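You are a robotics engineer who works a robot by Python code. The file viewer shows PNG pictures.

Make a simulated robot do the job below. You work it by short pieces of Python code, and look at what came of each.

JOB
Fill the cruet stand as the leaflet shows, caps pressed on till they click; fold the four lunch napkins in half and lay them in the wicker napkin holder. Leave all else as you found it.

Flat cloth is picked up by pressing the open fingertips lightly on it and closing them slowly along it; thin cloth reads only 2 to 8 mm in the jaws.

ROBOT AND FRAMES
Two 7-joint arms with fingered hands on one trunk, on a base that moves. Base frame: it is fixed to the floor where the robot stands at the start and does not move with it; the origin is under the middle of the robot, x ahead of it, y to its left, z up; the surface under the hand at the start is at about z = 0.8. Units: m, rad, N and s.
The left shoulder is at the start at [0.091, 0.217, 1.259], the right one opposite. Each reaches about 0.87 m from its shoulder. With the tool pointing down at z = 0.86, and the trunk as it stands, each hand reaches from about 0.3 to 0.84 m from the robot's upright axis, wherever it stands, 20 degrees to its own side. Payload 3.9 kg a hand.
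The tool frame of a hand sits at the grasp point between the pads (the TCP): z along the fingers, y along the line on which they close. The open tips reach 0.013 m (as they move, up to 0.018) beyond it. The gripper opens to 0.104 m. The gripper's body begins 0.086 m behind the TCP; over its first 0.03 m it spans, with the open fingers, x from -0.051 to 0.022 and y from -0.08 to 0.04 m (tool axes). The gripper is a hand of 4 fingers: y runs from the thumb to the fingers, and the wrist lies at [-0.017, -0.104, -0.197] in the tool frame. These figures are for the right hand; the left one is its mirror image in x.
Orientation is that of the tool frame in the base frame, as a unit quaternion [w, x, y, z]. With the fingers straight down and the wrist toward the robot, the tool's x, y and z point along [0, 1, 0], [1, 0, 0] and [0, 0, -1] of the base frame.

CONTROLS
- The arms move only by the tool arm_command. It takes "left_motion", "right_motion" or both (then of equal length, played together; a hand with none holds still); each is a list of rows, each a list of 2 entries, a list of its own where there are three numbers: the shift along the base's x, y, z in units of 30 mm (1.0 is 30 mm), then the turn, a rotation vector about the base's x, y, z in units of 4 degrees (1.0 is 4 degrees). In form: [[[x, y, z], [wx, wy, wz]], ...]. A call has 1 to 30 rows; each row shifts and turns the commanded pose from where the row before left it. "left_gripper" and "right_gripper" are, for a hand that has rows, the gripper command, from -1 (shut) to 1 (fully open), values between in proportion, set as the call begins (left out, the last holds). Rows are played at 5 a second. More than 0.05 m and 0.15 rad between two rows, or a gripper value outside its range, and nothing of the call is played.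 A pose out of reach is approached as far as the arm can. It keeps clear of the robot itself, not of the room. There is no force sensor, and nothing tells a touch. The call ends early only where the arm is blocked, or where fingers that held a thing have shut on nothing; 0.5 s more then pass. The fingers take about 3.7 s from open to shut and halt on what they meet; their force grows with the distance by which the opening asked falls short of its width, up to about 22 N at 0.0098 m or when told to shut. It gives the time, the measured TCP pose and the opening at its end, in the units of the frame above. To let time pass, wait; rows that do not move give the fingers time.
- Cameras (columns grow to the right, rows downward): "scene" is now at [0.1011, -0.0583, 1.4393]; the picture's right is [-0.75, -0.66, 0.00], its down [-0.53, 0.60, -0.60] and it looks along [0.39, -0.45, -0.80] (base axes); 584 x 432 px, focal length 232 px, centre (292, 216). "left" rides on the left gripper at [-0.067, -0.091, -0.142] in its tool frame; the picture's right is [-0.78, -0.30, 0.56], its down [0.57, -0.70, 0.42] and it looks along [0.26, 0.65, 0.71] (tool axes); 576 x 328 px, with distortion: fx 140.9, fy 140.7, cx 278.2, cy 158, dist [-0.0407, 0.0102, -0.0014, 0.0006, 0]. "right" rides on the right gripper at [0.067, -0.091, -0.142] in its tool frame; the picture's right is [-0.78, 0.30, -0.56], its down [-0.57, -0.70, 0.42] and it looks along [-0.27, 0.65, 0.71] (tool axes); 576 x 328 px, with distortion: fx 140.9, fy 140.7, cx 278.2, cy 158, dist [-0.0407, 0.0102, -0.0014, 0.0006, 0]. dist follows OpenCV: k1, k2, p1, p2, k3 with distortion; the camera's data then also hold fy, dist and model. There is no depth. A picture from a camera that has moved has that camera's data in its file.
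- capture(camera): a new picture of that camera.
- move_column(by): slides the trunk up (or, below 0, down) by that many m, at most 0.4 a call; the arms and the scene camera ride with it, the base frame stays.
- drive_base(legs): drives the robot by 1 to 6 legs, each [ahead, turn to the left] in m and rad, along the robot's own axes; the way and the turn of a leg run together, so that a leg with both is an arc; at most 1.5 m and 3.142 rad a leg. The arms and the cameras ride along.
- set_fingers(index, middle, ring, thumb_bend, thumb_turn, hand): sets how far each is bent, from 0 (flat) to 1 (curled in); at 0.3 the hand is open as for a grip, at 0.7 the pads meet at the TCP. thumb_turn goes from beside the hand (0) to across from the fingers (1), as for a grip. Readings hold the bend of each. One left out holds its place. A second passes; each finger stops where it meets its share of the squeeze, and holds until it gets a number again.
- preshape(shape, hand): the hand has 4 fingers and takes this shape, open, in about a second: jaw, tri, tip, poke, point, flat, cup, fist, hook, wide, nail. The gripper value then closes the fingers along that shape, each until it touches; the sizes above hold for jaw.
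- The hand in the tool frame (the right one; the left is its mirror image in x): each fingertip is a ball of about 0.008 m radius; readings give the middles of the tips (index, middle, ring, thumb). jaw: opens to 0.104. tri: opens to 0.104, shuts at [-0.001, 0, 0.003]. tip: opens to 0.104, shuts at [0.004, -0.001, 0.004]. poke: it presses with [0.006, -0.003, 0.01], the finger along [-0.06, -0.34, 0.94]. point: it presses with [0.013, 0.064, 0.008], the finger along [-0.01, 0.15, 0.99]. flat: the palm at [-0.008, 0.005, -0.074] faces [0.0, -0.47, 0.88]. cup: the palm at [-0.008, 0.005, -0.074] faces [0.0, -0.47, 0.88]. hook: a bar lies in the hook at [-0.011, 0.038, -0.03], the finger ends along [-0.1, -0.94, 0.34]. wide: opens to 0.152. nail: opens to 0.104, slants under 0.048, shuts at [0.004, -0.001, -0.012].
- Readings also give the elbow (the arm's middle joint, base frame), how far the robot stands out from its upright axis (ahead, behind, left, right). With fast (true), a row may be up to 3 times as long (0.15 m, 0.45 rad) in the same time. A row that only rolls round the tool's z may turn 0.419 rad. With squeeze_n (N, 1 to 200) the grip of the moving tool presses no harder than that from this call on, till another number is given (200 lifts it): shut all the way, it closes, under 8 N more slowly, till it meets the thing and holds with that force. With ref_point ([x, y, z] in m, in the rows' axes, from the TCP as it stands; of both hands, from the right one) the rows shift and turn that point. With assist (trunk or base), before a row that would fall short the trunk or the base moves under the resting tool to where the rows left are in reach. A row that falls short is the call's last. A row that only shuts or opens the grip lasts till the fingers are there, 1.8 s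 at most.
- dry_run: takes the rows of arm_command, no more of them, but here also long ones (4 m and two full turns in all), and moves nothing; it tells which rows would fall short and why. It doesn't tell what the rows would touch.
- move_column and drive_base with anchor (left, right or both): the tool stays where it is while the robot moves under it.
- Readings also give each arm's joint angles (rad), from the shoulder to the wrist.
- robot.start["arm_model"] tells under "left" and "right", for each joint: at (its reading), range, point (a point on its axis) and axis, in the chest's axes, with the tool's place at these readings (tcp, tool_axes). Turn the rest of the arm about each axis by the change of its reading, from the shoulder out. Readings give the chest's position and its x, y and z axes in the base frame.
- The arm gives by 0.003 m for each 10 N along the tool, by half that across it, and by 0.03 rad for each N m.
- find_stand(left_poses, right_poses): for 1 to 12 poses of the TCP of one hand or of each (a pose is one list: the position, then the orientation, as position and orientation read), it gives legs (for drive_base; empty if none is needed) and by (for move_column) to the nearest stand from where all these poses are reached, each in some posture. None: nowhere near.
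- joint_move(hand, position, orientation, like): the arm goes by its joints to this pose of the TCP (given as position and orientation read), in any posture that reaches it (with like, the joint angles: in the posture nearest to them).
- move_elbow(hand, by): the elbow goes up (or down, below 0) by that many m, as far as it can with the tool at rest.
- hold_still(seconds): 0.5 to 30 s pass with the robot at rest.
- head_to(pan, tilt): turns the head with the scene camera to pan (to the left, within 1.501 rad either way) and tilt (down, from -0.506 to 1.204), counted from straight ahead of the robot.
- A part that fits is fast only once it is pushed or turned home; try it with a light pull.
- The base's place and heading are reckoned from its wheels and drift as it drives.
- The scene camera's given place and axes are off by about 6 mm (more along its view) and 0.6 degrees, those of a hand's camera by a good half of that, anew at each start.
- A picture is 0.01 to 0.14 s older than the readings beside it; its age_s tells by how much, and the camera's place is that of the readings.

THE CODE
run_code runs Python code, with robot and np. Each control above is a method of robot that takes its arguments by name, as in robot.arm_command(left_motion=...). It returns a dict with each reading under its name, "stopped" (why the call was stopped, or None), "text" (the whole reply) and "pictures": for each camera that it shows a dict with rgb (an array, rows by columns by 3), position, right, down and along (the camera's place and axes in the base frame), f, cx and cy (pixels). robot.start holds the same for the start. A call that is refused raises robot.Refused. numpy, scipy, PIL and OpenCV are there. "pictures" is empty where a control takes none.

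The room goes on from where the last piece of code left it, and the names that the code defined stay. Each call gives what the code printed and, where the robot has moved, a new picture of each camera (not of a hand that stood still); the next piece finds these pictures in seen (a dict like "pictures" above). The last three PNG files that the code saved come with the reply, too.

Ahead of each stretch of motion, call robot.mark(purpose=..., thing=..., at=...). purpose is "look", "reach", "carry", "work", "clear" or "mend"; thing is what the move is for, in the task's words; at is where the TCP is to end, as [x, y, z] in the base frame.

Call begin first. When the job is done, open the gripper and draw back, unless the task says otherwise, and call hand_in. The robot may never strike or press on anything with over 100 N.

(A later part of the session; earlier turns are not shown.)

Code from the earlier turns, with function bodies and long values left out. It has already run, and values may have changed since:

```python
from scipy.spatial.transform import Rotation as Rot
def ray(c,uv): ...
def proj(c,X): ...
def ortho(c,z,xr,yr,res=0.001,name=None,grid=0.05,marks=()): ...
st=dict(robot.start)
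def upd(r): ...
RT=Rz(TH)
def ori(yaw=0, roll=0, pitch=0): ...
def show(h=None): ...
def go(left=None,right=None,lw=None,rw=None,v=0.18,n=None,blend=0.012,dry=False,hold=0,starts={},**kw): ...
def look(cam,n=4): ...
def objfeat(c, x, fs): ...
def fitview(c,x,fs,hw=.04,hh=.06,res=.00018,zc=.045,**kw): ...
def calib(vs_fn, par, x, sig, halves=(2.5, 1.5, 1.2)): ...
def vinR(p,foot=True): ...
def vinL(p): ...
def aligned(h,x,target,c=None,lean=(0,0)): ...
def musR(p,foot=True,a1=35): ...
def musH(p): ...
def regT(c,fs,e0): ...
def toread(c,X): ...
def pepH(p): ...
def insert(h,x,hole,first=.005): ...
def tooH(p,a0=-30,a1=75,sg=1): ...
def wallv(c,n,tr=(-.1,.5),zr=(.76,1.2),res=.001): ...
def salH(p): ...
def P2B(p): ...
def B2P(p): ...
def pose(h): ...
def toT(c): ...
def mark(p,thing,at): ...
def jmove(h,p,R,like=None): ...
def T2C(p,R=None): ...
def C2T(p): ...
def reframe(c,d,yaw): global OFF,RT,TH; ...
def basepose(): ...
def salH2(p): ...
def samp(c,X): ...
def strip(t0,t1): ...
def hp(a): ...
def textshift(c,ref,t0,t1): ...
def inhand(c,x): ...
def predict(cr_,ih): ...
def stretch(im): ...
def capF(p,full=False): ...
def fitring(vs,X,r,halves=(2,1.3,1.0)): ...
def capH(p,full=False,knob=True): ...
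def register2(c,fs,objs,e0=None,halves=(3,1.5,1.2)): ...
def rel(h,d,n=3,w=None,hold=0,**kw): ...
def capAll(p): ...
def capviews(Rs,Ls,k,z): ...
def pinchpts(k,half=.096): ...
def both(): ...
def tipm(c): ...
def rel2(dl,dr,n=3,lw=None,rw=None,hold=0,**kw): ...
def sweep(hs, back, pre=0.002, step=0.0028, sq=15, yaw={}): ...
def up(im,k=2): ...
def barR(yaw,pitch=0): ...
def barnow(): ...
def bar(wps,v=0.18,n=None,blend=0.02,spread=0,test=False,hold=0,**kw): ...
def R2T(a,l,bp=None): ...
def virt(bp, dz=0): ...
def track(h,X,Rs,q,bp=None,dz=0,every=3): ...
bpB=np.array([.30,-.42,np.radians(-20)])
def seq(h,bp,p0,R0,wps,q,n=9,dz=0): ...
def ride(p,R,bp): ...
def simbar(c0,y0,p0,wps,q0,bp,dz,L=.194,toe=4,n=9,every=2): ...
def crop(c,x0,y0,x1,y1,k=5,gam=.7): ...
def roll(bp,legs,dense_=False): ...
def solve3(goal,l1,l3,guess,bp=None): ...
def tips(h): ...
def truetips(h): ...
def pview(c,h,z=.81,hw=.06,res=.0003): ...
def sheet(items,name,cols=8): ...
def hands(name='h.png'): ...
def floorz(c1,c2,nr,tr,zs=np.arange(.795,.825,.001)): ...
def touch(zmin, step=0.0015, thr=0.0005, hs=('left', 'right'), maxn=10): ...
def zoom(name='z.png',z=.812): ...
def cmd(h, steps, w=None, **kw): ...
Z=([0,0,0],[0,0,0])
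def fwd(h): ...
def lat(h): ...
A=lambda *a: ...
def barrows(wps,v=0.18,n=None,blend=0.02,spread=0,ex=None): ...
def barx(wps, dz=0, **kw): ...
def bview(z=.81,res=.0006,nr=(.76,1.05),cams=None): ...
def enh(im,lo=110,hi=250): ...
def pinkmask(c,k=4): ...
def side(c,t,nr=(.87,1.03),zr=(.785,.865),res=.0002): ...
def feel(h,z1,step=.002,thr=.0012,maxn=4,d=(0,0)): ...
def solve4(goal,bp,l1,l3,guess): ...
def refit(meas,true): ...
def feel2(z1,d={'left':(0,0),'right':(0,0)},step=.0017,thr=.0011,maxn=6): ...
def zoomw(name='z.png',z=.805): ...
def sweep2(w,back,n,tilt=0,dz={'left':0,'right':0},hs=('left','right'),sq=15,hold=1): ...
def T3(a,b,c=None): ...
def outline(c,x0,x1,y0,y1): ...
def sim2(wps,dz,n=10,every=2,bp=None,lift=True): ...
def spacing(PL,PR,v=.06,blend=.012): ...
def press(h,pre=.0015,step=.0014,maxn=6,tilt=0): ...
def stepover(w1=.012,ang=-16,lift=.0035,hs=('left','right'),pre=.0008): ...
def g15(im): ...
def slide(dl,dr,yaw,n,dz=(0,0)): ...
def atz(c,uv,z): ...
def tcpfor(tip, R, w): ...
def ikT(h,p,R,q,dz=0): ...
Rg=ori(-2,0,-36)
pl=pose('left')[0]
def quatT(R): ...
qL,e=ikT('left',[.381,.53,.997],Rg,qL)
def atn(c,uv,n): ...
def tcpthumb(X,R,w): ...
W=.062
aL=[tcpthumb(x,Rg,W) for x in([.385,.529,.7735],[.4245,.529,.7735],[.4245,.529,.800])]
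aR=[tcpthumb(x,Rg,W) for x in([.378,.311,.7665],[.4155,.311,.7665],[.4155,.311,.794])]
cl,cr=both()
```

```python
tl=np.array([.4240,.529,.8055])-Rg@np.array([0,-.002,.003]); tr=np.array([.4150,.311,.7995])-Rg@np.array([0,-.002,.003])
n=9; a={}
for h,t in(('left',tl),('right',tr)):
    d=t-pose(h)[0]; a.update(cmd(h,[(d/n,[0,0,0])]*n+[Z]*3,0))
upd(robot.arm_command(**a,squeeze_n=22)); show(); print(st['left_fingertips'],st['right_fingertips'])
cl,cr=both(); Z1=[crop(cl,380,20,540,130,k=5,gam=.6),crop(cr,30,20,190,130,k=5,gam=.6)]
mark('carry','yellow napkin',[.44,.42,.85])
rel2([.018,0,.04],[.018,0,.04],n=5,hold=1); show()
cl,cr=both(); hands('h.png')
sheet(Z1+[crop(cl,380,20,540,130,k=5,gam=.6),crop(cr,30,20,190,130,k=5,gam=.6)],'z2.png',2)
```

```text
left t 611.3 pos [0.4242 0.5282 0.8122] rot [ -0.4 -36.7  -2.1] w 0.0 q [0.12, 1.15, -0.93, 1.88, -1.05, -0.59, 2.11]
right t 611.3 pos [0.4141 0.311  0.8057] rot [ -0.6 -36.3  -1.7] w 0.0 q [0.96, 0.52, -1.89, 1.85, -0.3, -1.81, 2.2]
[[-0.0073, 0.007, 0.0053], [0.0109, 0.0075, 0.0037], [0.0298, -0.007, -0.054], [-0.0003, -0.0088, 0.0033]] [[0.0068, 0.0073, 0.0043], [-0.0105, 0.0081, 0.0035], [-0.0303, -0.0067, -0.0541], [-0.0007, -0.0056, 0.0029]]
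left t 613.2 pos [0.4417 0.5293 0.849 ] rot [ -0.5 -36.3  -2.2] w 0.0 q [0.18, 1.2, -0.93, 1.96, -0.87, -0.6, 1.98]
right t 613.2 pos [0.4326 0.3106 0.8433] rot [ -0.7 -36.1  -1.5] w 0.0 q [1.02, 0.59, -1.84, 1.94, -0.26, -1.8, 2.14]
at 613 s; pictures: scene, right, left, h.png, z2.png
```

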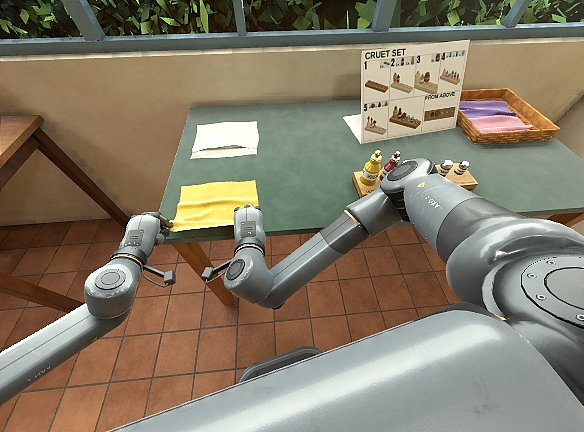

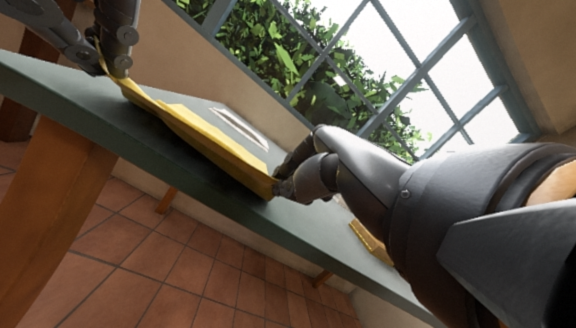

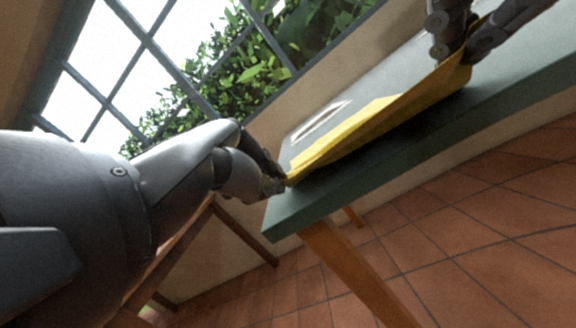

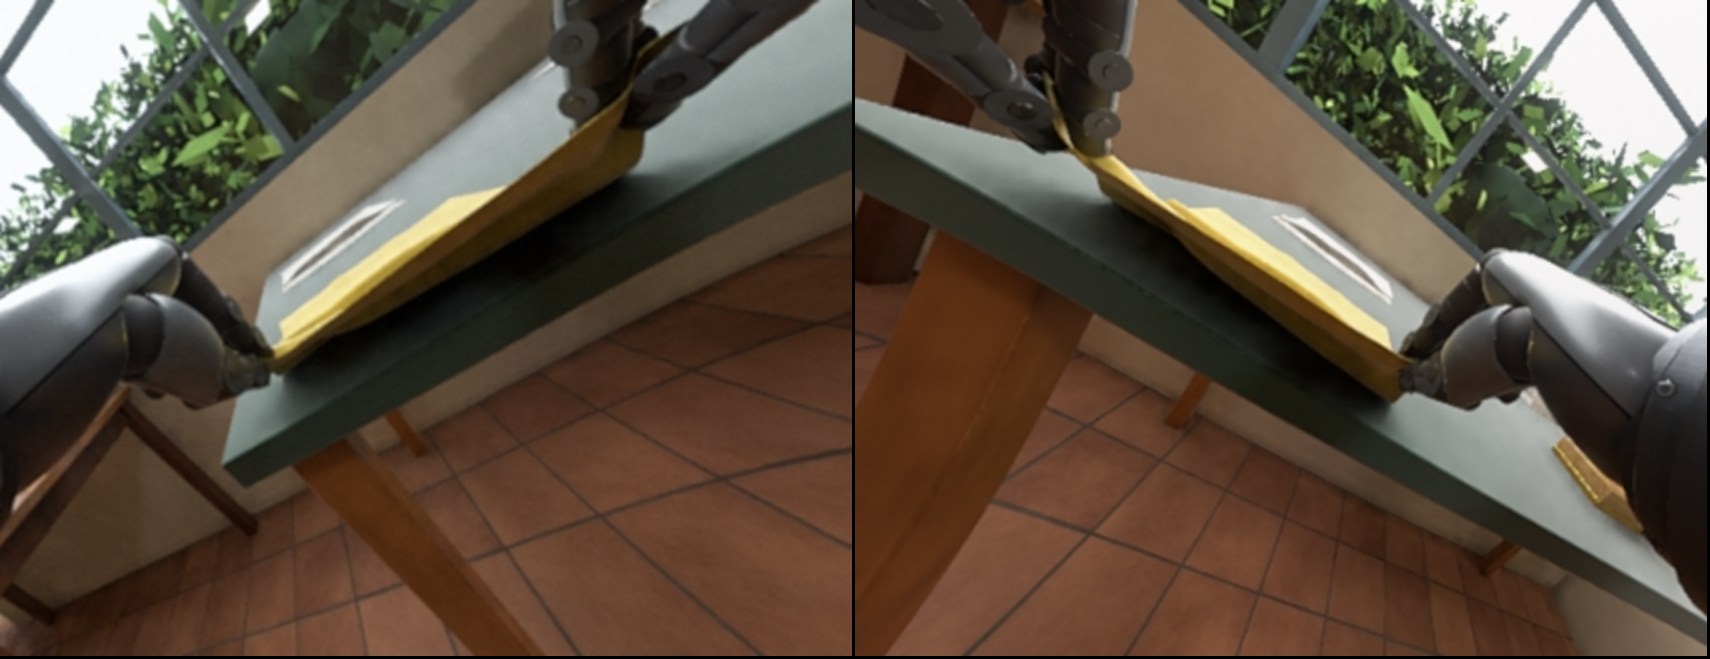

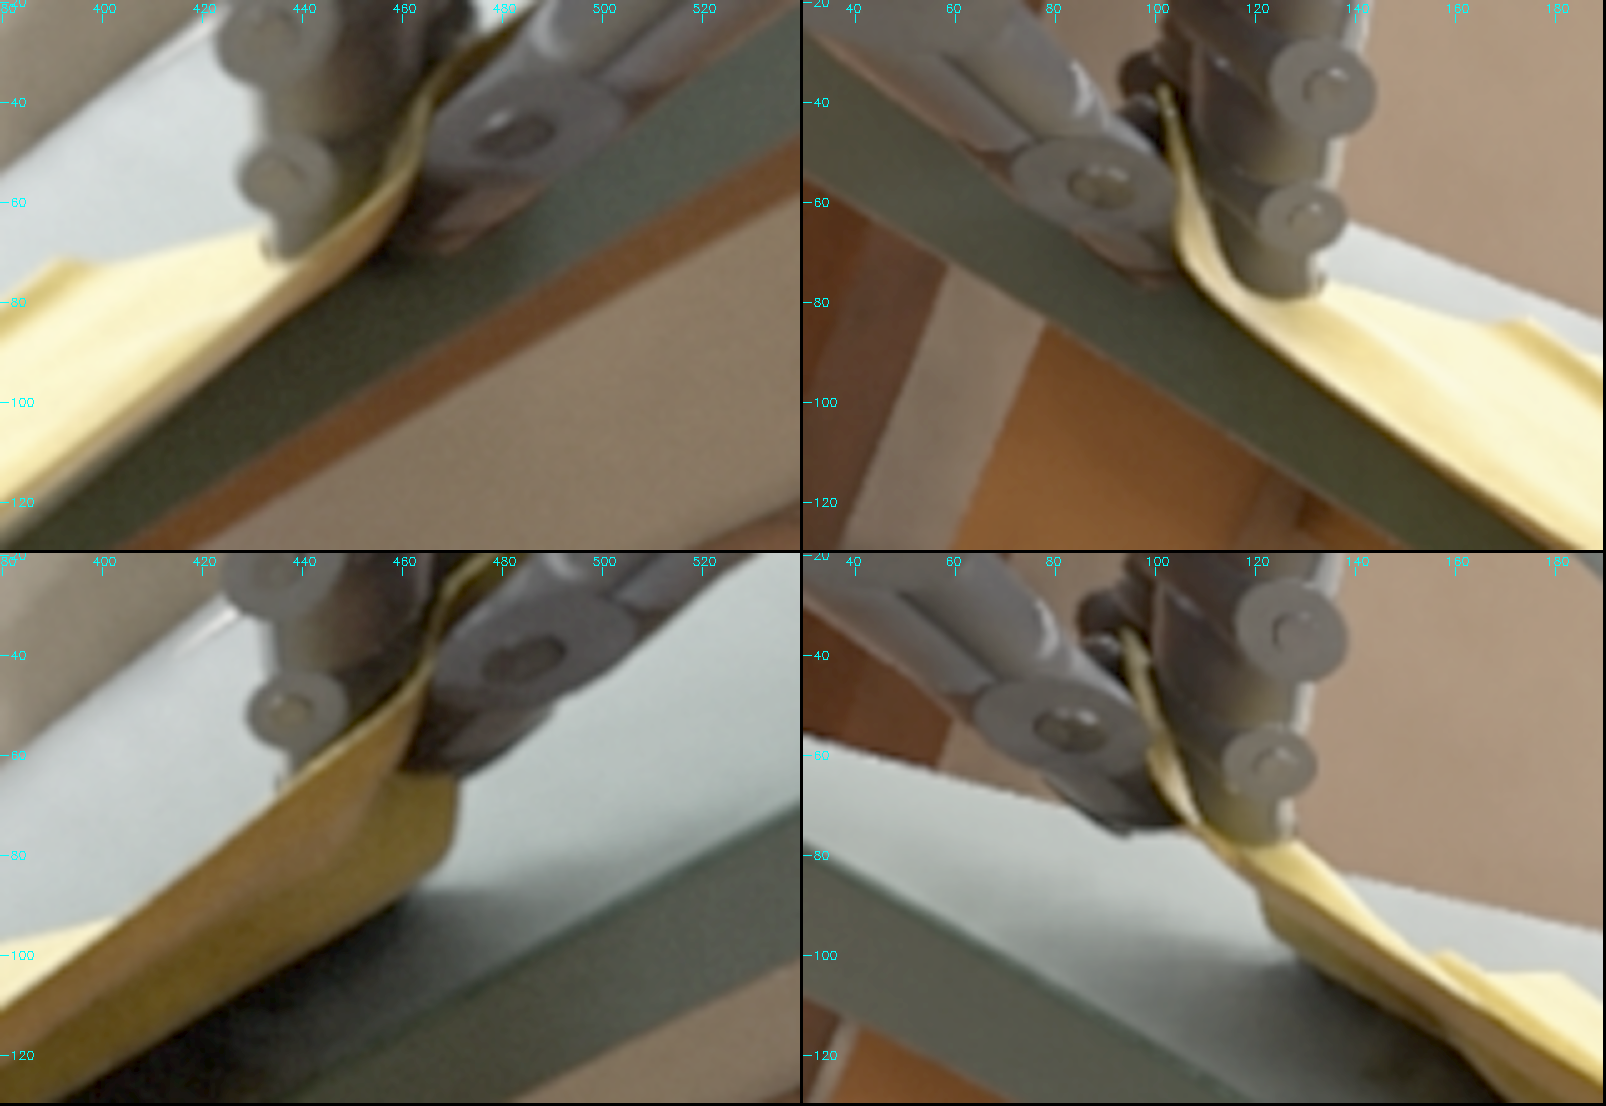

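```python
cc=np.r_[R2T(.59,-.115),1.222]; yaw=np.degrees(basepose()[2])+17
mark('carry','yellow napkin',cc)
r=upd(robot.move_column(by=.22)); show(); c0,y0,p0,L=barnow(); print(c0,y0,p0,L)
wps=[([c0[0]+.04,c0[1]-.02,1.15],3,-24),(cc,yaw,-16)]
d,P=bar(wps,v=.13,test=True,blend=.04)
for h in P: track(h,P[h][0],P[h][1],np.array(st[h+'_joint angles']),every=4)
if 'fall short' not in d['text']: bar(wps,v=.13,blend=.04,hold=1)
cl,cr=both(); cs=look('scene',3); hands('h.png')
```

```text
left t 616.8 pos [0.4425 0.5291 1.0685] rot [ -0.4 -36.3  -2.2] w 0.0 q [0.19, 1.21, -0.94, 1.96, -0.87, -0.6, 1.99]
right t 616.8 pos [0.4329 0.3104 1.0628] rot [ -0.8 -36.   -1.7] w 0.0 q [1.02, 0.59, -1.84, 1.94, -0.26, -1.8, 2.15]
[0.43771564 0.419744   1.06565   ] -2.528406638087688 -36.139119017008625 0.21899906392494015
DRY 14 every row is in reach
left fingertips at the last pose, as now bent (base frame): [[0.59, 0.106, 1.221], [0.583, 0.123, 1.224], [0.558, 0.14, 1.285], [0.579, 0.113, 1.221]]
right fingertips at the last pose, as now bent (base frame): [[0.6, -0.099, 1.216], [0.602, -0.117, 1.218], [0.575, -0.138, 1.281], [0.592, -0.108, 1.216]]
l 0 tcp [0.443 0.529 1.068] e0.000 elb [-0.02  0.74  1.28] wr [0.24 0.55 1.17] q [ 0.19  1.21 -0.94  1.96 -0.86 -0.6   1.98] mg0.55
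l 4 tcp [0.464 0.509 1.129] e0.000 elb [0.03 0.75 1.32] wr [0.28 0.52 1.26] q [ 0.49  1.27 -1.07  2.18 -0.22 -0.85  1.6 ] mg0.34
l 8 tcp [0.477 0.442 1.179] e0.000 elb [0.11 0.71 1.3 ] wr [0.31 0.42 1.32] q [ 0.75  1.01 -1.11  2.23  0.08 -1.37  1.5 ] mg0.28
l 12 tcp [0.483 0.351 1.215] e0.000 elb [0.21 0.61 1.29] wr [0.33 0.3  1.37] q [ 0.98  0.59 -1.14  2.06  0.19 -1.84  1.58] mg0.17
l 14 tcp [0.485 0.327 1.225] e0.000 elb [0.22 0.58 1.29] wr [0.34 0.27 1.38] q [ 1.03  0.49 -1.14  1.99  0.22 -1.92  1.61] mg0.08
r 0 tcp [0.433 0.31  1.063] e0.000 elb [ 0.31 -0.02  1.28] wr [0.23 0.3  1.16] q [ 1.02  0.59 -1.84  1.94 -0.25 -1.81  2.15] mg0.20
r 4 tcp [0.47  0.29  1.123] e0.000 elb [ 0.32 -0.07  1.34] wr [0.29 0.27 1.25] q [ 1.12  0.84 -1.69  2.15 -0.04 -1.59  1.99] mg0.37
r 8 tcp [0.521 0.228 1.175] e0.000 elb [ 0.28 -0.15  1.41] wr [0.36 0.18 1.32] q [ 1.19  1.24 -1.59  2.25  0.15 -1.12  1.77] mg0.26
r 12 tcp [0.57  0.15  1.211] e0.000 elb [ 0.22 -0.19  1.46] wr [0.43 0.07 1.37] q [ 1.3   1.53 -1.6   2.17  0.45 -0.59  1.4 ] mg0.34
r 14 tcp [0.582 0.131 1.219] e0.000 elb [ 0.22 -0.2   1.47] wr [0.45 0.04 1.38] q [ 1.36  1.57 -1.64  2.13  0.61 -0.49  1.23] mg0.39
left t 620.7 pos [0.4851 0.3263 1.2246] rot [  4.2 -15.6  26.8] w 0.0 q [1.02, 0.49, -1.13, 1.98, 0.21, -1.92, 1.61]
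right t 620.7 pos [0.5821 0.1304 1.2196] rot [  4.4 -15.7  26.9] w 0.0 q [1.34, 1.57, -1.62, 2.13, 0.6, -0.49, 1.25]
bar (array([0.53357548, 0.22837373, 1.2221    ]), np.float64(26.356091533438626), np.float64(-16.074682863268013), np.float64(0.21864944546007886))
at 621 s; pictures: scene, right, left, h.png
```

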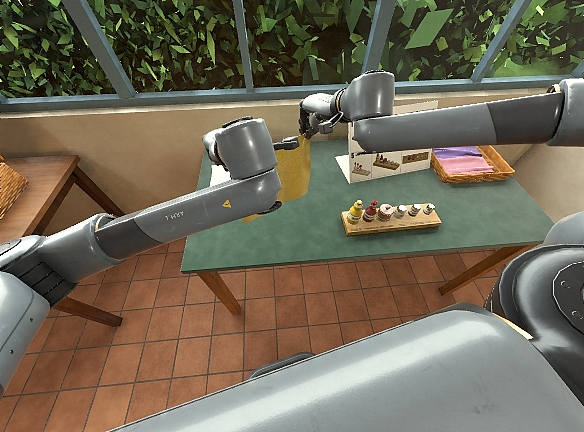

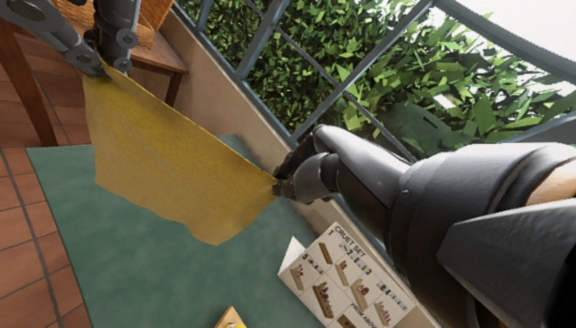

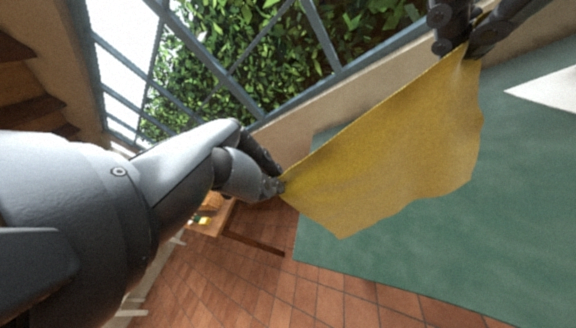

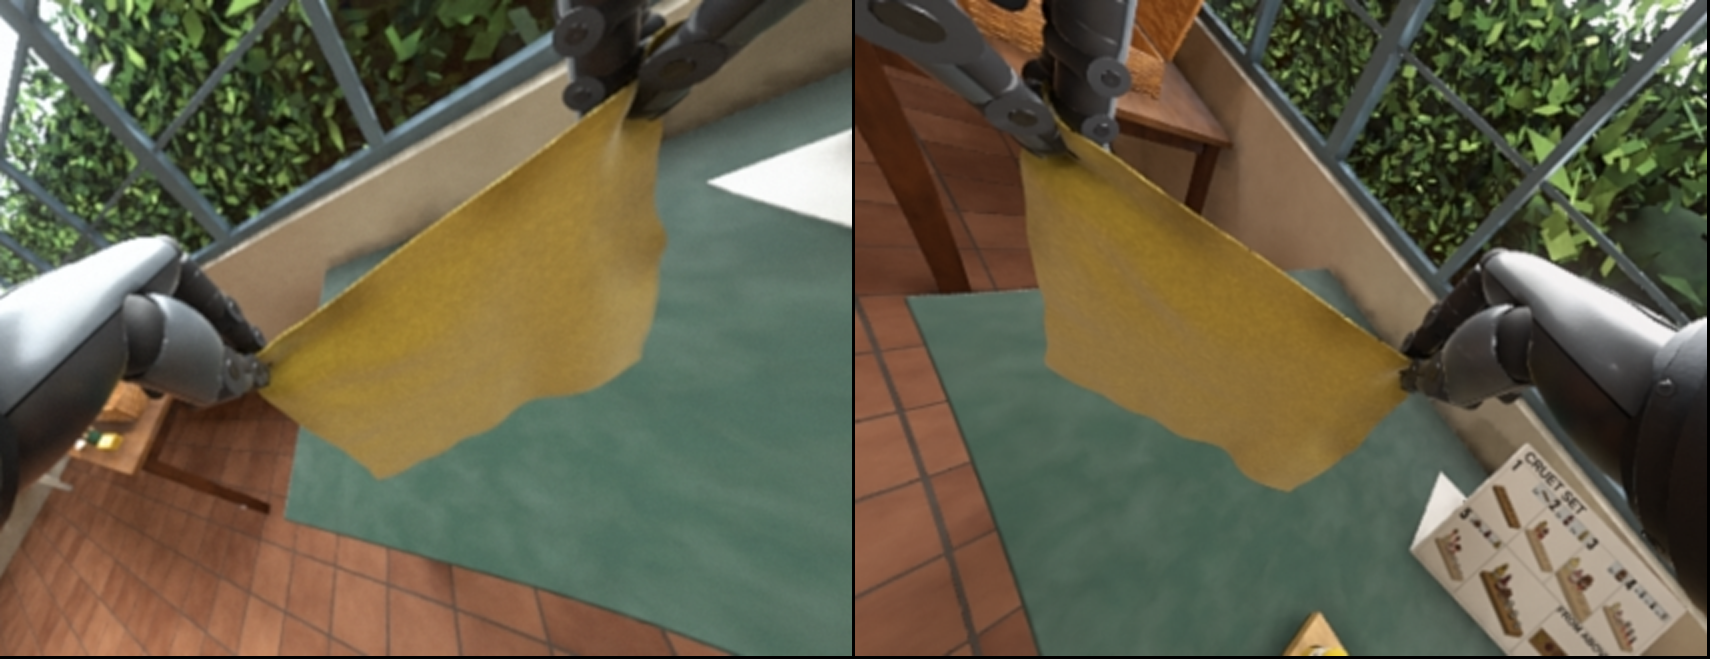

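```python
a=T3((340,240),(95.5,181)); b=T3((471,178),(216,246))
bpS=roll(bpB,[[-.16,0]]); print(bpS)
legs=solve4(bpS,basepose(),.25,.18,[-1.5,.3,1.0]); print(legs); tr=roll(basepose(),legs,True)
print(tr[[0,10,20,40,50,60]].round(3)); print([R2T(.6,-.115,p).round(2).tolist() for p in tr[::5]])
if min(a[2],b[2])>.962:
    mark('carry','yellow napkin',np.r_[R2T(.59,-.115,bpS),1.222])
    r=upd(robot.drive_base(legs=legs)); print(r.get('stopped'),basepose(),barnow())
    cs=look('scene',4); ortho(cs,.85,(.38,1.12),(-1.0,0),.001,'s.png')
```

```text
[0.4785 0.3379 1.0008] [[np.float64(-0.0), np.float64(-0.1)], [np.float64(-0.2), np.float64(0.1)]]
[0.5853 0.1193 0.9976] [[np.float64(2.6), np.float64(1.8)], [np.float64(0.9), np.float64(-1.8)]]
[ 0.14964918 -0.36527678 -0.34906585]
[[0.25, -1.8382605593389951], [0.3198209206882302, 0.0], [0.18, 1.3179116028611984]]
[[-0.067  0.242  0.171]
 [ 0.048  0.207 -0.748]
 [ 0.091  0.095 -1.667]
 [ 0.06  -0.224 -1.667]
 [ 0.081 -0.31  -1.008]
 [ 0.15  -0.365 -0.349]]
[[0.54, 0.23], [0.54, -0.04], [0.41, -0.29], [0.19, -0.45], [-0.08, -0.49], [-0.09, -0.57], [-0.1, -0.65], [-0.1, -0.73], [-0.11, -0.81], [0.09, -0.88], [0.3, -0.88], [0.51, -0.81], [0.67, -0.68]]
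None [ 0.13613781 -0.36875422 -0.35971689] (array([ 0.6467445 , -0.68594805,  1.22235   ]), np.float64(-4.05265341322929), np.float64(-16.10524706383185), np.float64(0.21831239085310764))
at 632 s; pictures: scene, right, left, s.png
```

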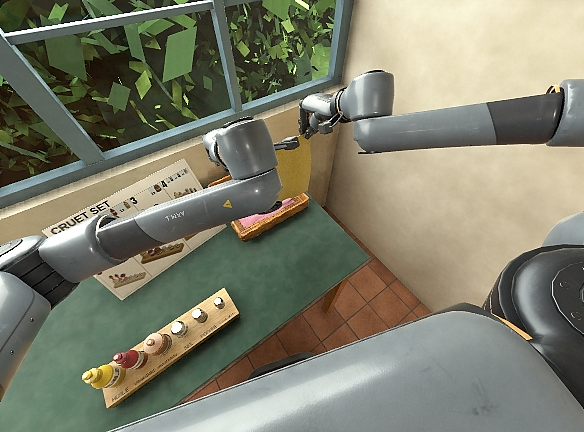

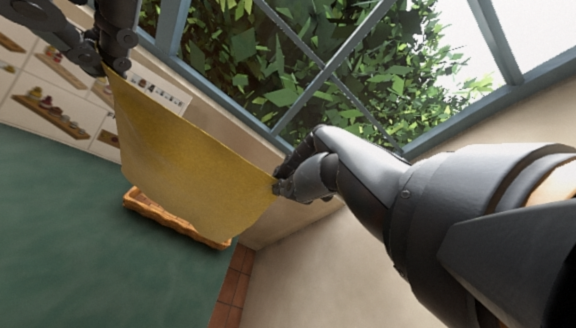

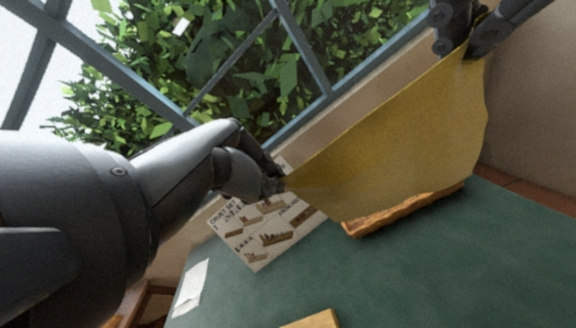

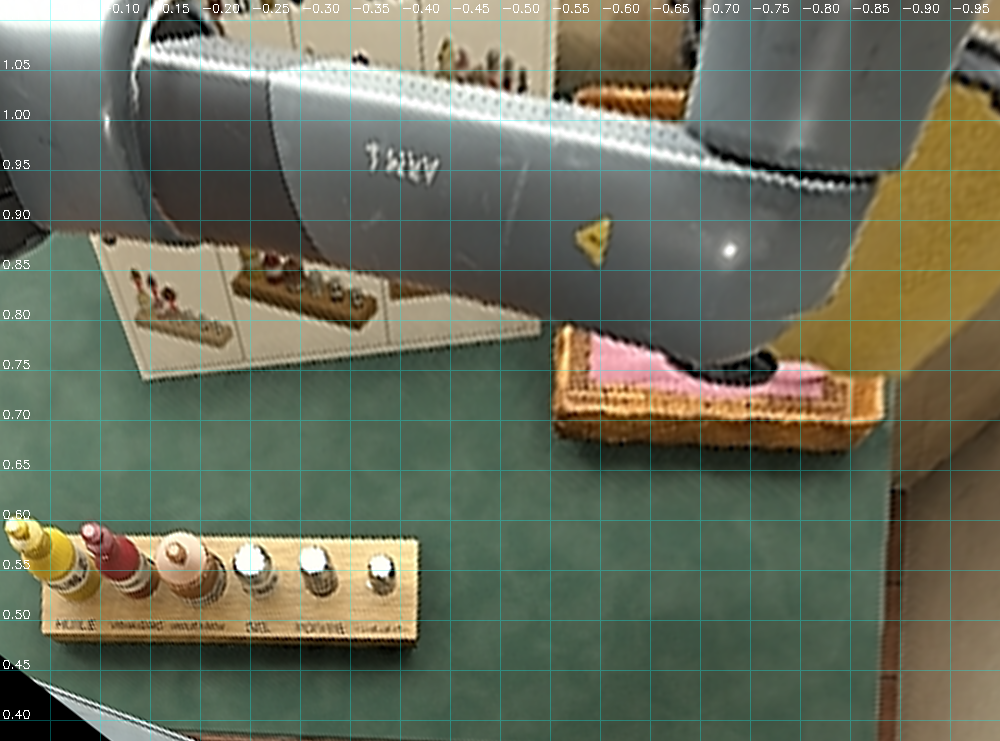

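```python
mark('carry','yellow napkin',[.79,-.727,1.032])
r=upd(robot.move_column(by=-.16)); c0,y0,p0,L=barnow()
bar([([c0[0]+.004,c0[1]+.014,1.034],-1.5,-16)],v=.08)
r=upd(robot.drive_base(legs=[[.16,0]])); print(basepose(),barnow()); show()
cl,cr=both(); cs=look('scene',3); hands('h.png'); sheet([ortho(c,.85,(.66,1.08),(-.92,-.52),.0007,grid=.05) for c in(cs,cl,cr)],'o.png',3)
```

```text
left t 635.6 pos [ 0.6533 -0.5626  1.035 ] rot [  0.3 -16.   -0.7] w 0.0 q [0.96, 0.5, -1.17, 1.99, 0.15, -1.93, 1.66]
right t 635.6 pos [ 0.647  -0.7806  1.0304] rot [  0.3 -16.1  -0.8] w 0.0 q [1.25, 1.49, -1.59, 2.07, 0.49, -0.45, 1.28]
bar (array([ 0.65018206, -0.67160421,  1.0327    ]), np.float64(-1.6557497791768954), np.float64(-16.073947545037644), np.float64(0.21805205800450495))
[ 0.28797631 -0.42531852 -0.36871689] (array([ 0.80097154, -0.73052903,  1.0317    ]), np.float64(-1.6922133257163328), np.float64(-15.991500811198216), np.float64(0.21823613358011995))
left t 637.6 pos [ 0.8042 -0.6215  1.0342] rot [  0.2 -16.   -0.8] w 0.0 q [0.96, 0.5, -1.17, 1.99, 0.15, -1.93, 1.66]
right t 637.6 pos [ 0.7978 -0.8396  1.0292] rot [  0.3 -16.   -0.9] w 0.0 q [1.25, 1.49, -1.59, 2.07, 0.49, -0.45, 1.28]
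at 638 s; pictures: scene, right, left, h.png, o.png
```

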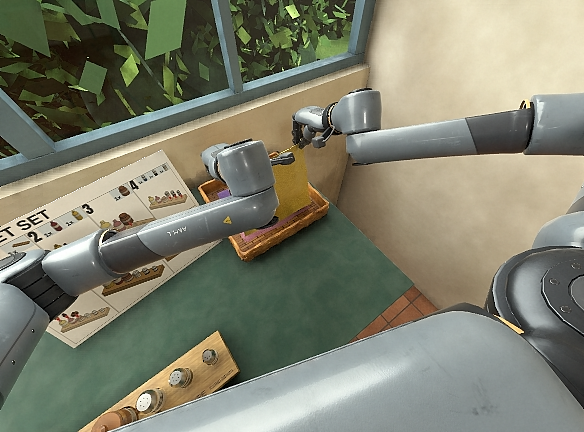

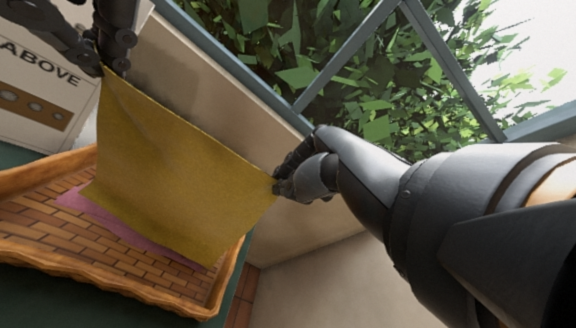

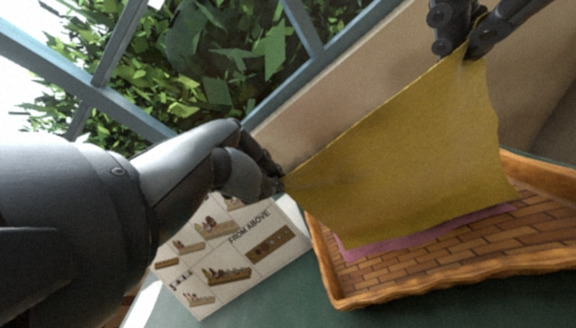

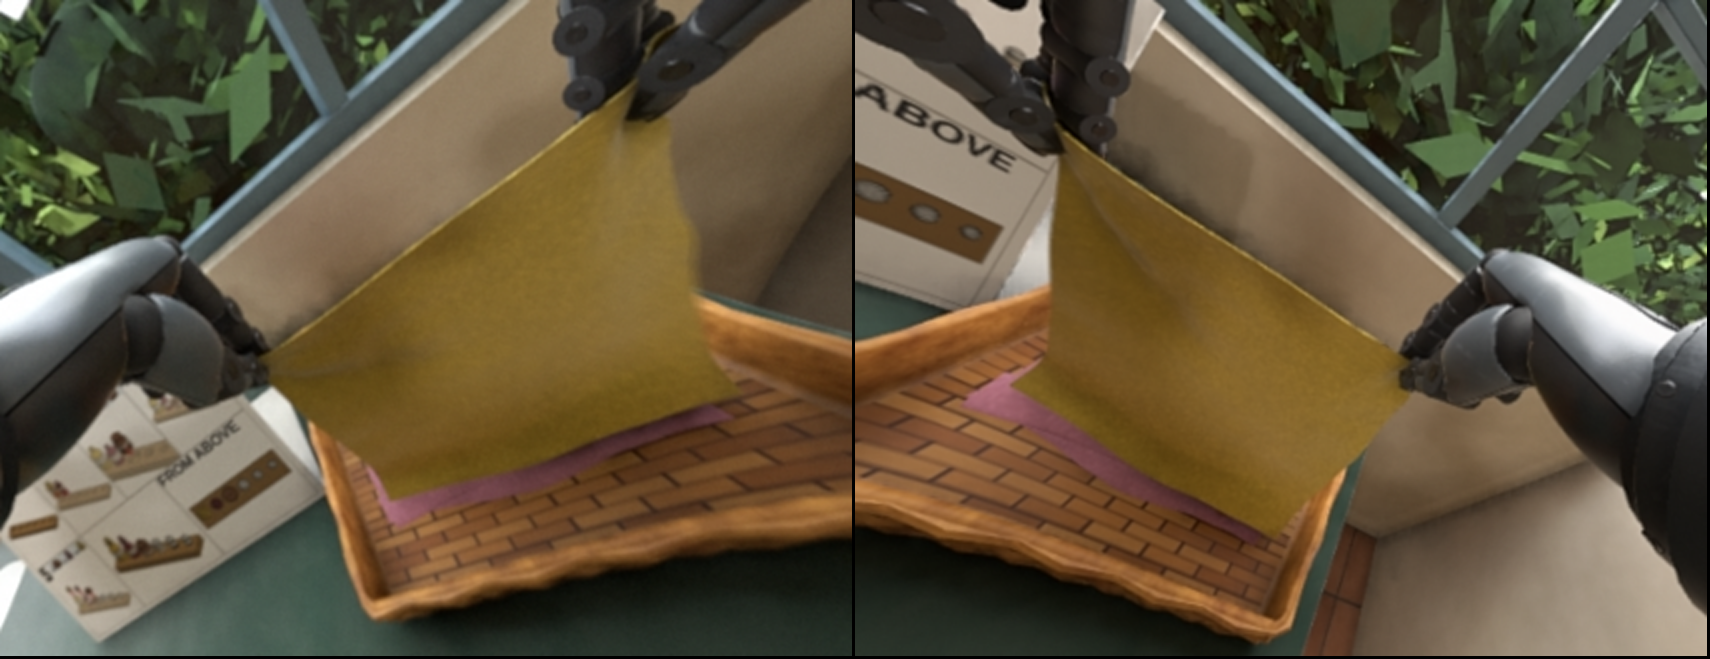

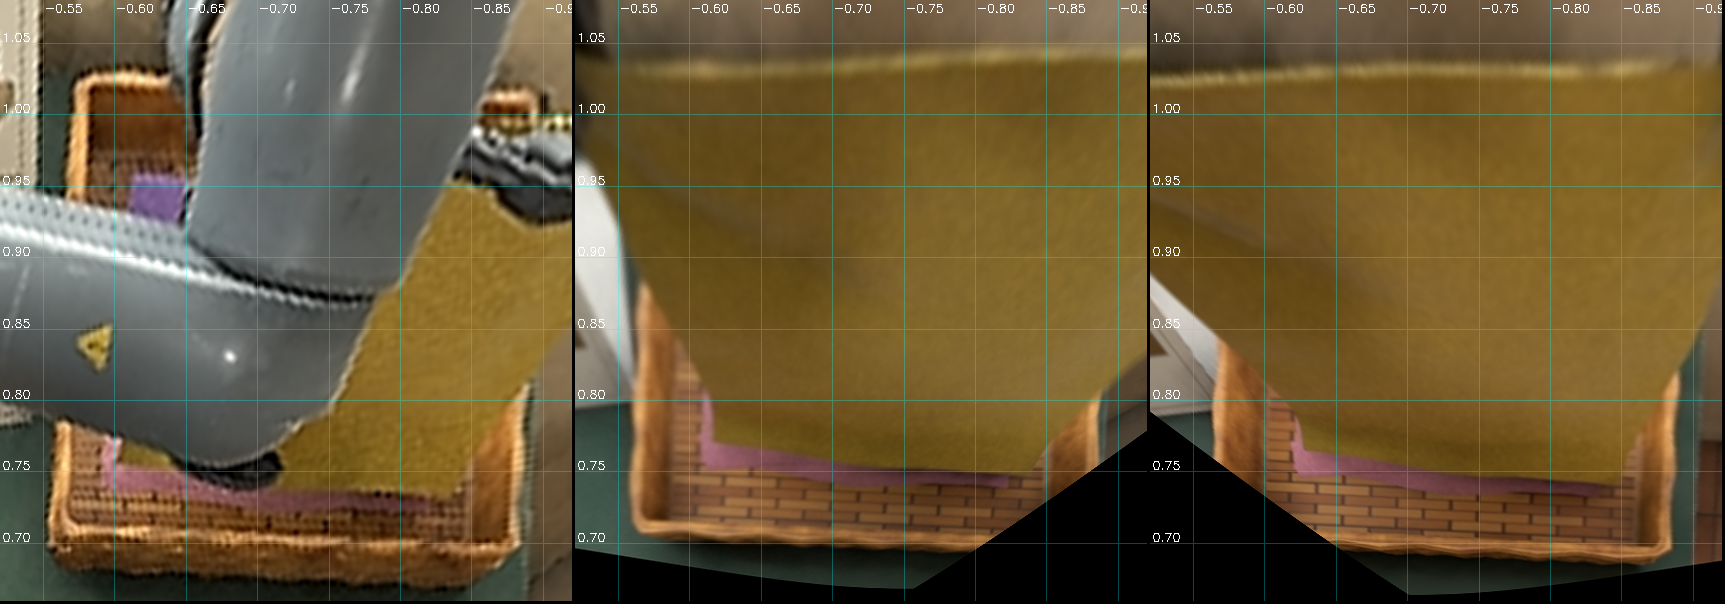

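```python
c0,y0,p0,L=barnow()
q0={h:np.array(st[h+'_joint angles']) for h in('left','right')}
q=simbar(c0,y0,p0,[([.895,-.733,1.032],-3,-17),([.975,-.737,.918],-3,-20),([.92,-.734,.90],-3,-28),([.882,-.732,.847],-3,-35)],q0,basepose(),0,L=L,toe=0,n=9,every=2)
mark('work','yellow napkin',[.975,-.737,.92])
bar([([.85,-.732,1.033],-2.5,-17),([.893,-.733,1.033],-3,-17)],v=.06,hold=1)
cl,cr=both(); cs=look('scene',3); hands('h.png'); bview(.82,nr=(.72,1.03))
```

```text
l 0 tcp [ 0.804 -0.621  1.032] e0.000 elb [ 0.71 -0.27  1.11] wr [ 0.65 -0.6   1.19] q [ 0.95  0.51 -1.17  2.    0.14 -1.91  1.66] mg0.10
l 2 tcp [ 0.896 -0.624  1.032] e0.000 elb [ 0.72 -0.26  1.13] wr [ 0.74 -0.6   1.19] q [ 1.    0.57 -1.12  1.79  0.2  -1.66  1.56] mg0.35
l 4 tcp [ 0.949 -0.626  0.963] e0.000 elb [ 0.71 -0.26  1.12] wr [ 0.79 -0.6   1.12] q [ 0.97  0.54 -1.21  1.54  0.12 -1.42  1.61] mg0.59
l 6 tcp [ 0.948 -0.626  0.907] e0.000 elb [ 0.7  -0.27  1.1 ] wr [ 0.77 -0.6   1.04] q [ 0.91  0.49 -1.32  1.42 -0.07 -1.34  1.76] mg0.67
l 8 tcp [ 0.888 -0.623  0.847] e0.000 elb [ 0.67 -0.27  1.06] wr [ 0.69 -0.6   0.95] q [ 0.8   0.41 -1.49  1.36 -0.37 -1.44  2.  ] mg0.57
r 0 tcp [ 0.798 -0.84   1.032] e0.000 elb [ 0.32 -0.95  1.29] wr [ 0.64 -0.85  1.19] q [ 1.25  1.49 -1.59  2.08  0.49 -0.48  1.29] mg0.43
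r 2 tcp [ 0.884 -0.842  1.032] e0.000 elb [ 0.4  -0.93  1.28] wr [ 0.73 -0.85  1.19] q [ 1.34  1.22 -1.6   1.77  0.61 -0.48  1.23] mg0.74
r 4 tcp [ 0.938 -0.844  0.963] e0.000 elb [ 0.44 -0.91  1.22] wr [ 0.77 -0.85  1.12] q [ 1.19  0.97 -1.54  1.43  0.45 -0.37  1.28] mg1.02
r 6 tcp [ 0.937 -0.844  0.907] e0.000 elb [ 0.43 -0.89  1.13] wr [ 0.76 -0.85  1.04] q [ 0.87  0.83 -1.24  1.29  0.05 -0.3   1.35] mg1.23
r 8 tcp [ 0.876 -0.841  0.847] e0.000 elb [ 0.34 -0.82  1.01] wr [ 0.68 -0.85  0.95] q [ 0.31  0.54 -0.59  1.28 -0.52 -0.1   1.19] mg0.94
left t 640.6 pos [ 0.8984 -0.6232  1.0357] rot [ -0.1 -17.1  -1.8] w 0.0 q [1.01, 0.56, -1.12, 1.77, 0.2, -1.67, 1.56]
right t 640.6 pos [ 0.8863 -0.8415  1.0314] rot [  0.3 -17.   -1.9] w 0.0 q [1.33, 1.22, -1.59, 1.76, 0.64, -0.46, 1.19]
bar (array([ 0.89235438, -0.7323463 ,  1.03355   ]), np.float64(-3.183874074585884), np.float64(-17.031431734477025), np.float64(0.21864029820689487))
at 641 s; pictures: scene, right, left, h.png, o.png
```

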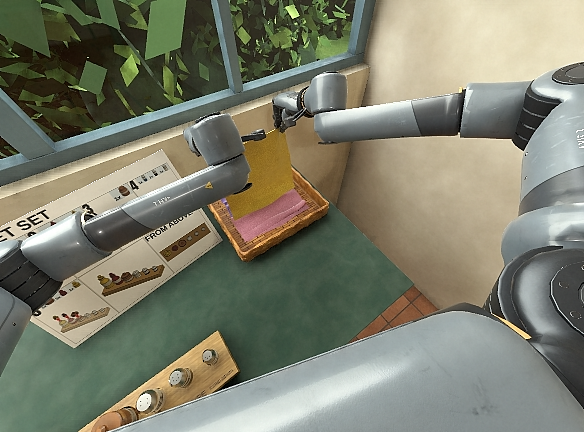

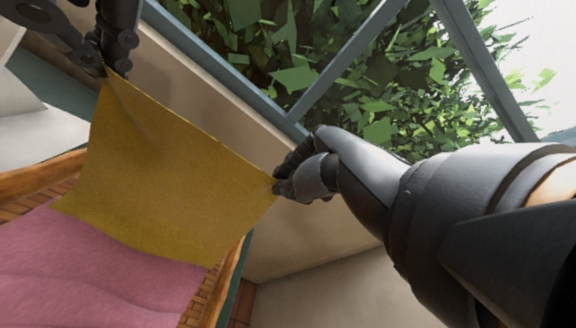

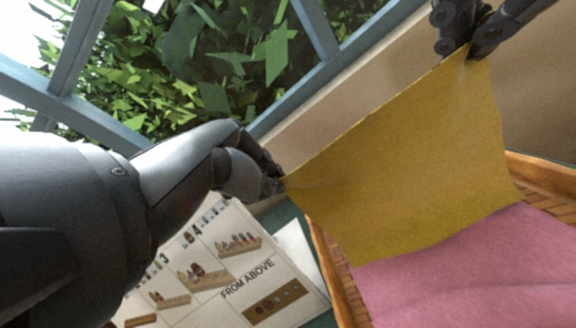

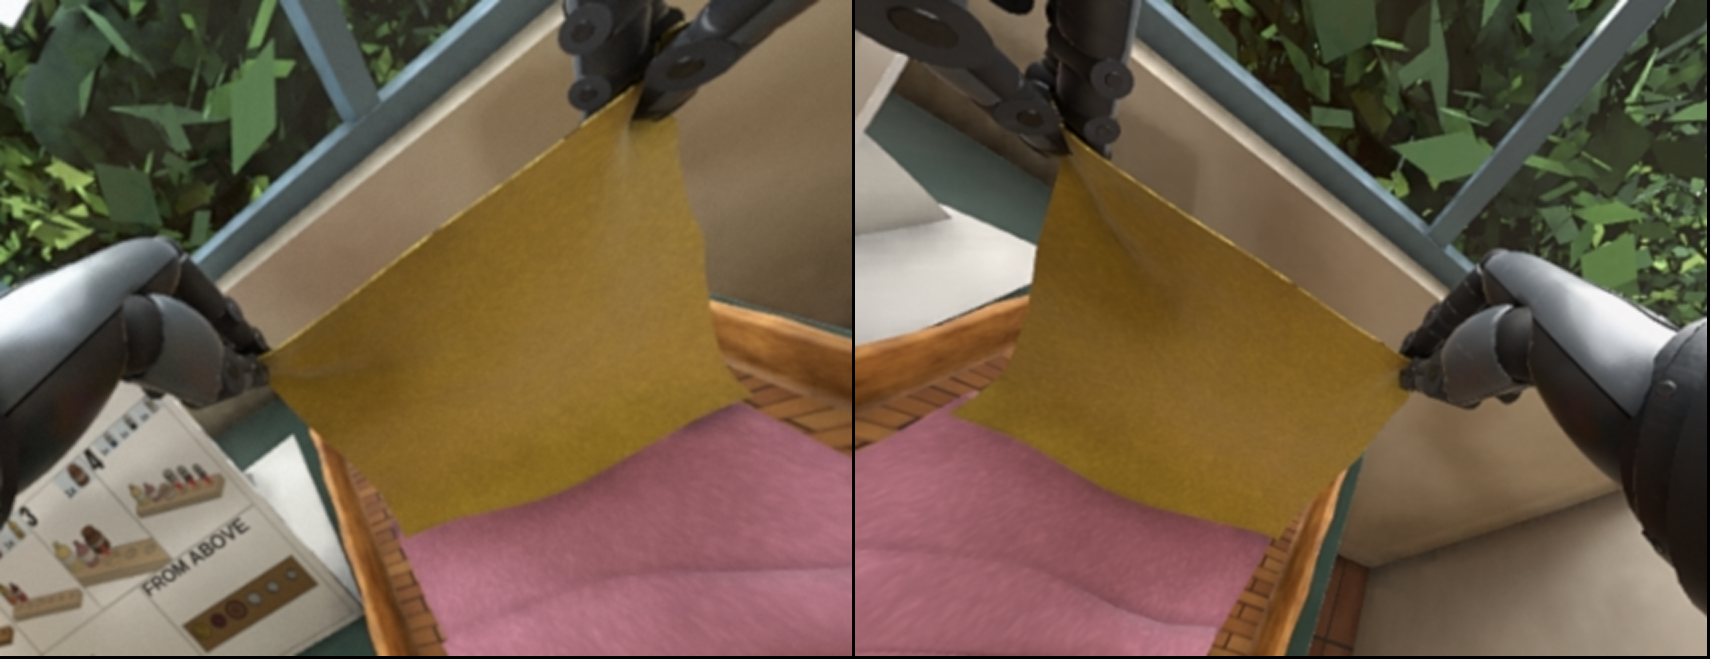

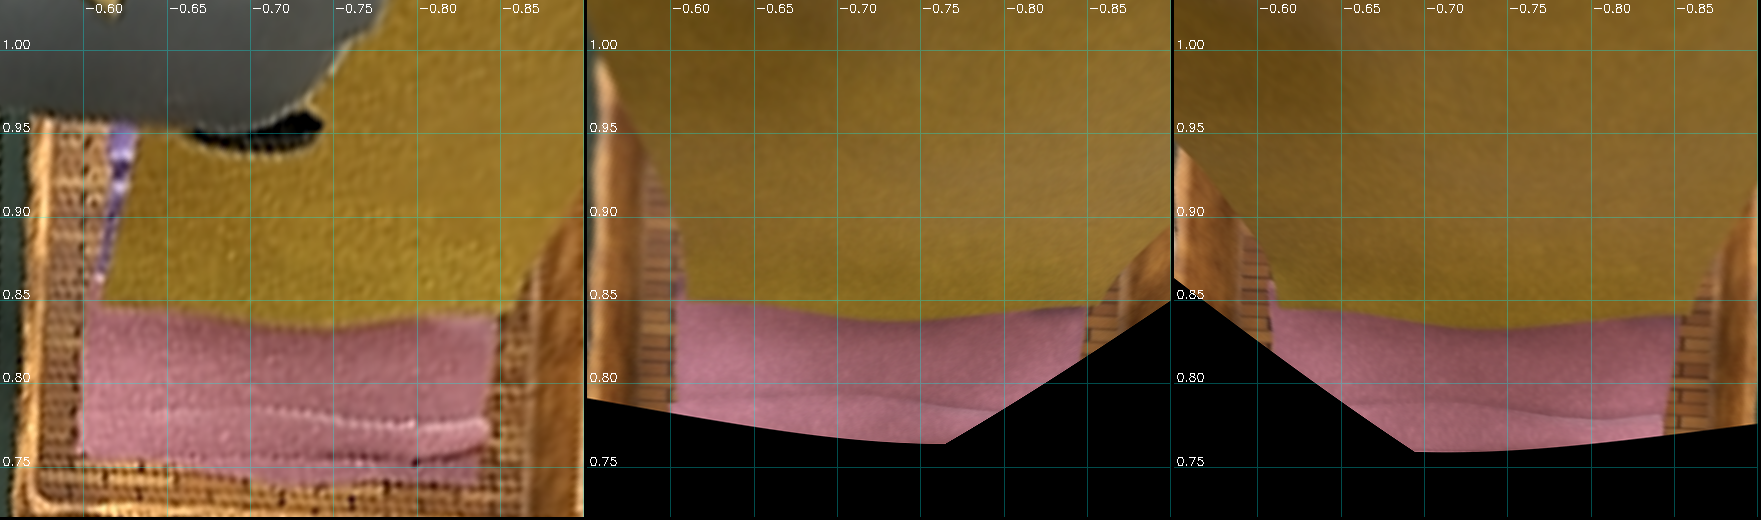

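```python
print(barnow())
```

```text
(array([ 0.89235438, -0.7323463 ,  1.03355   ]), np.float64(-3.183874074585884), np.float64(-17.031431734477025), np.float64(0.21864029820689487))
at 641 s; pictures: none, as the robot has not moved
```

```python
cs=look('scene'); cl,cr=both(); hands('h.png'); bview(.82,nr=(.70,1.05))
from PIL import Image
Image.fromarray(cs['rgb'].astype(np.uint8)).resize((1168,864)).save('s.png')
```

```text
at 641 s; pictures: h.png, o.png, s.png
```

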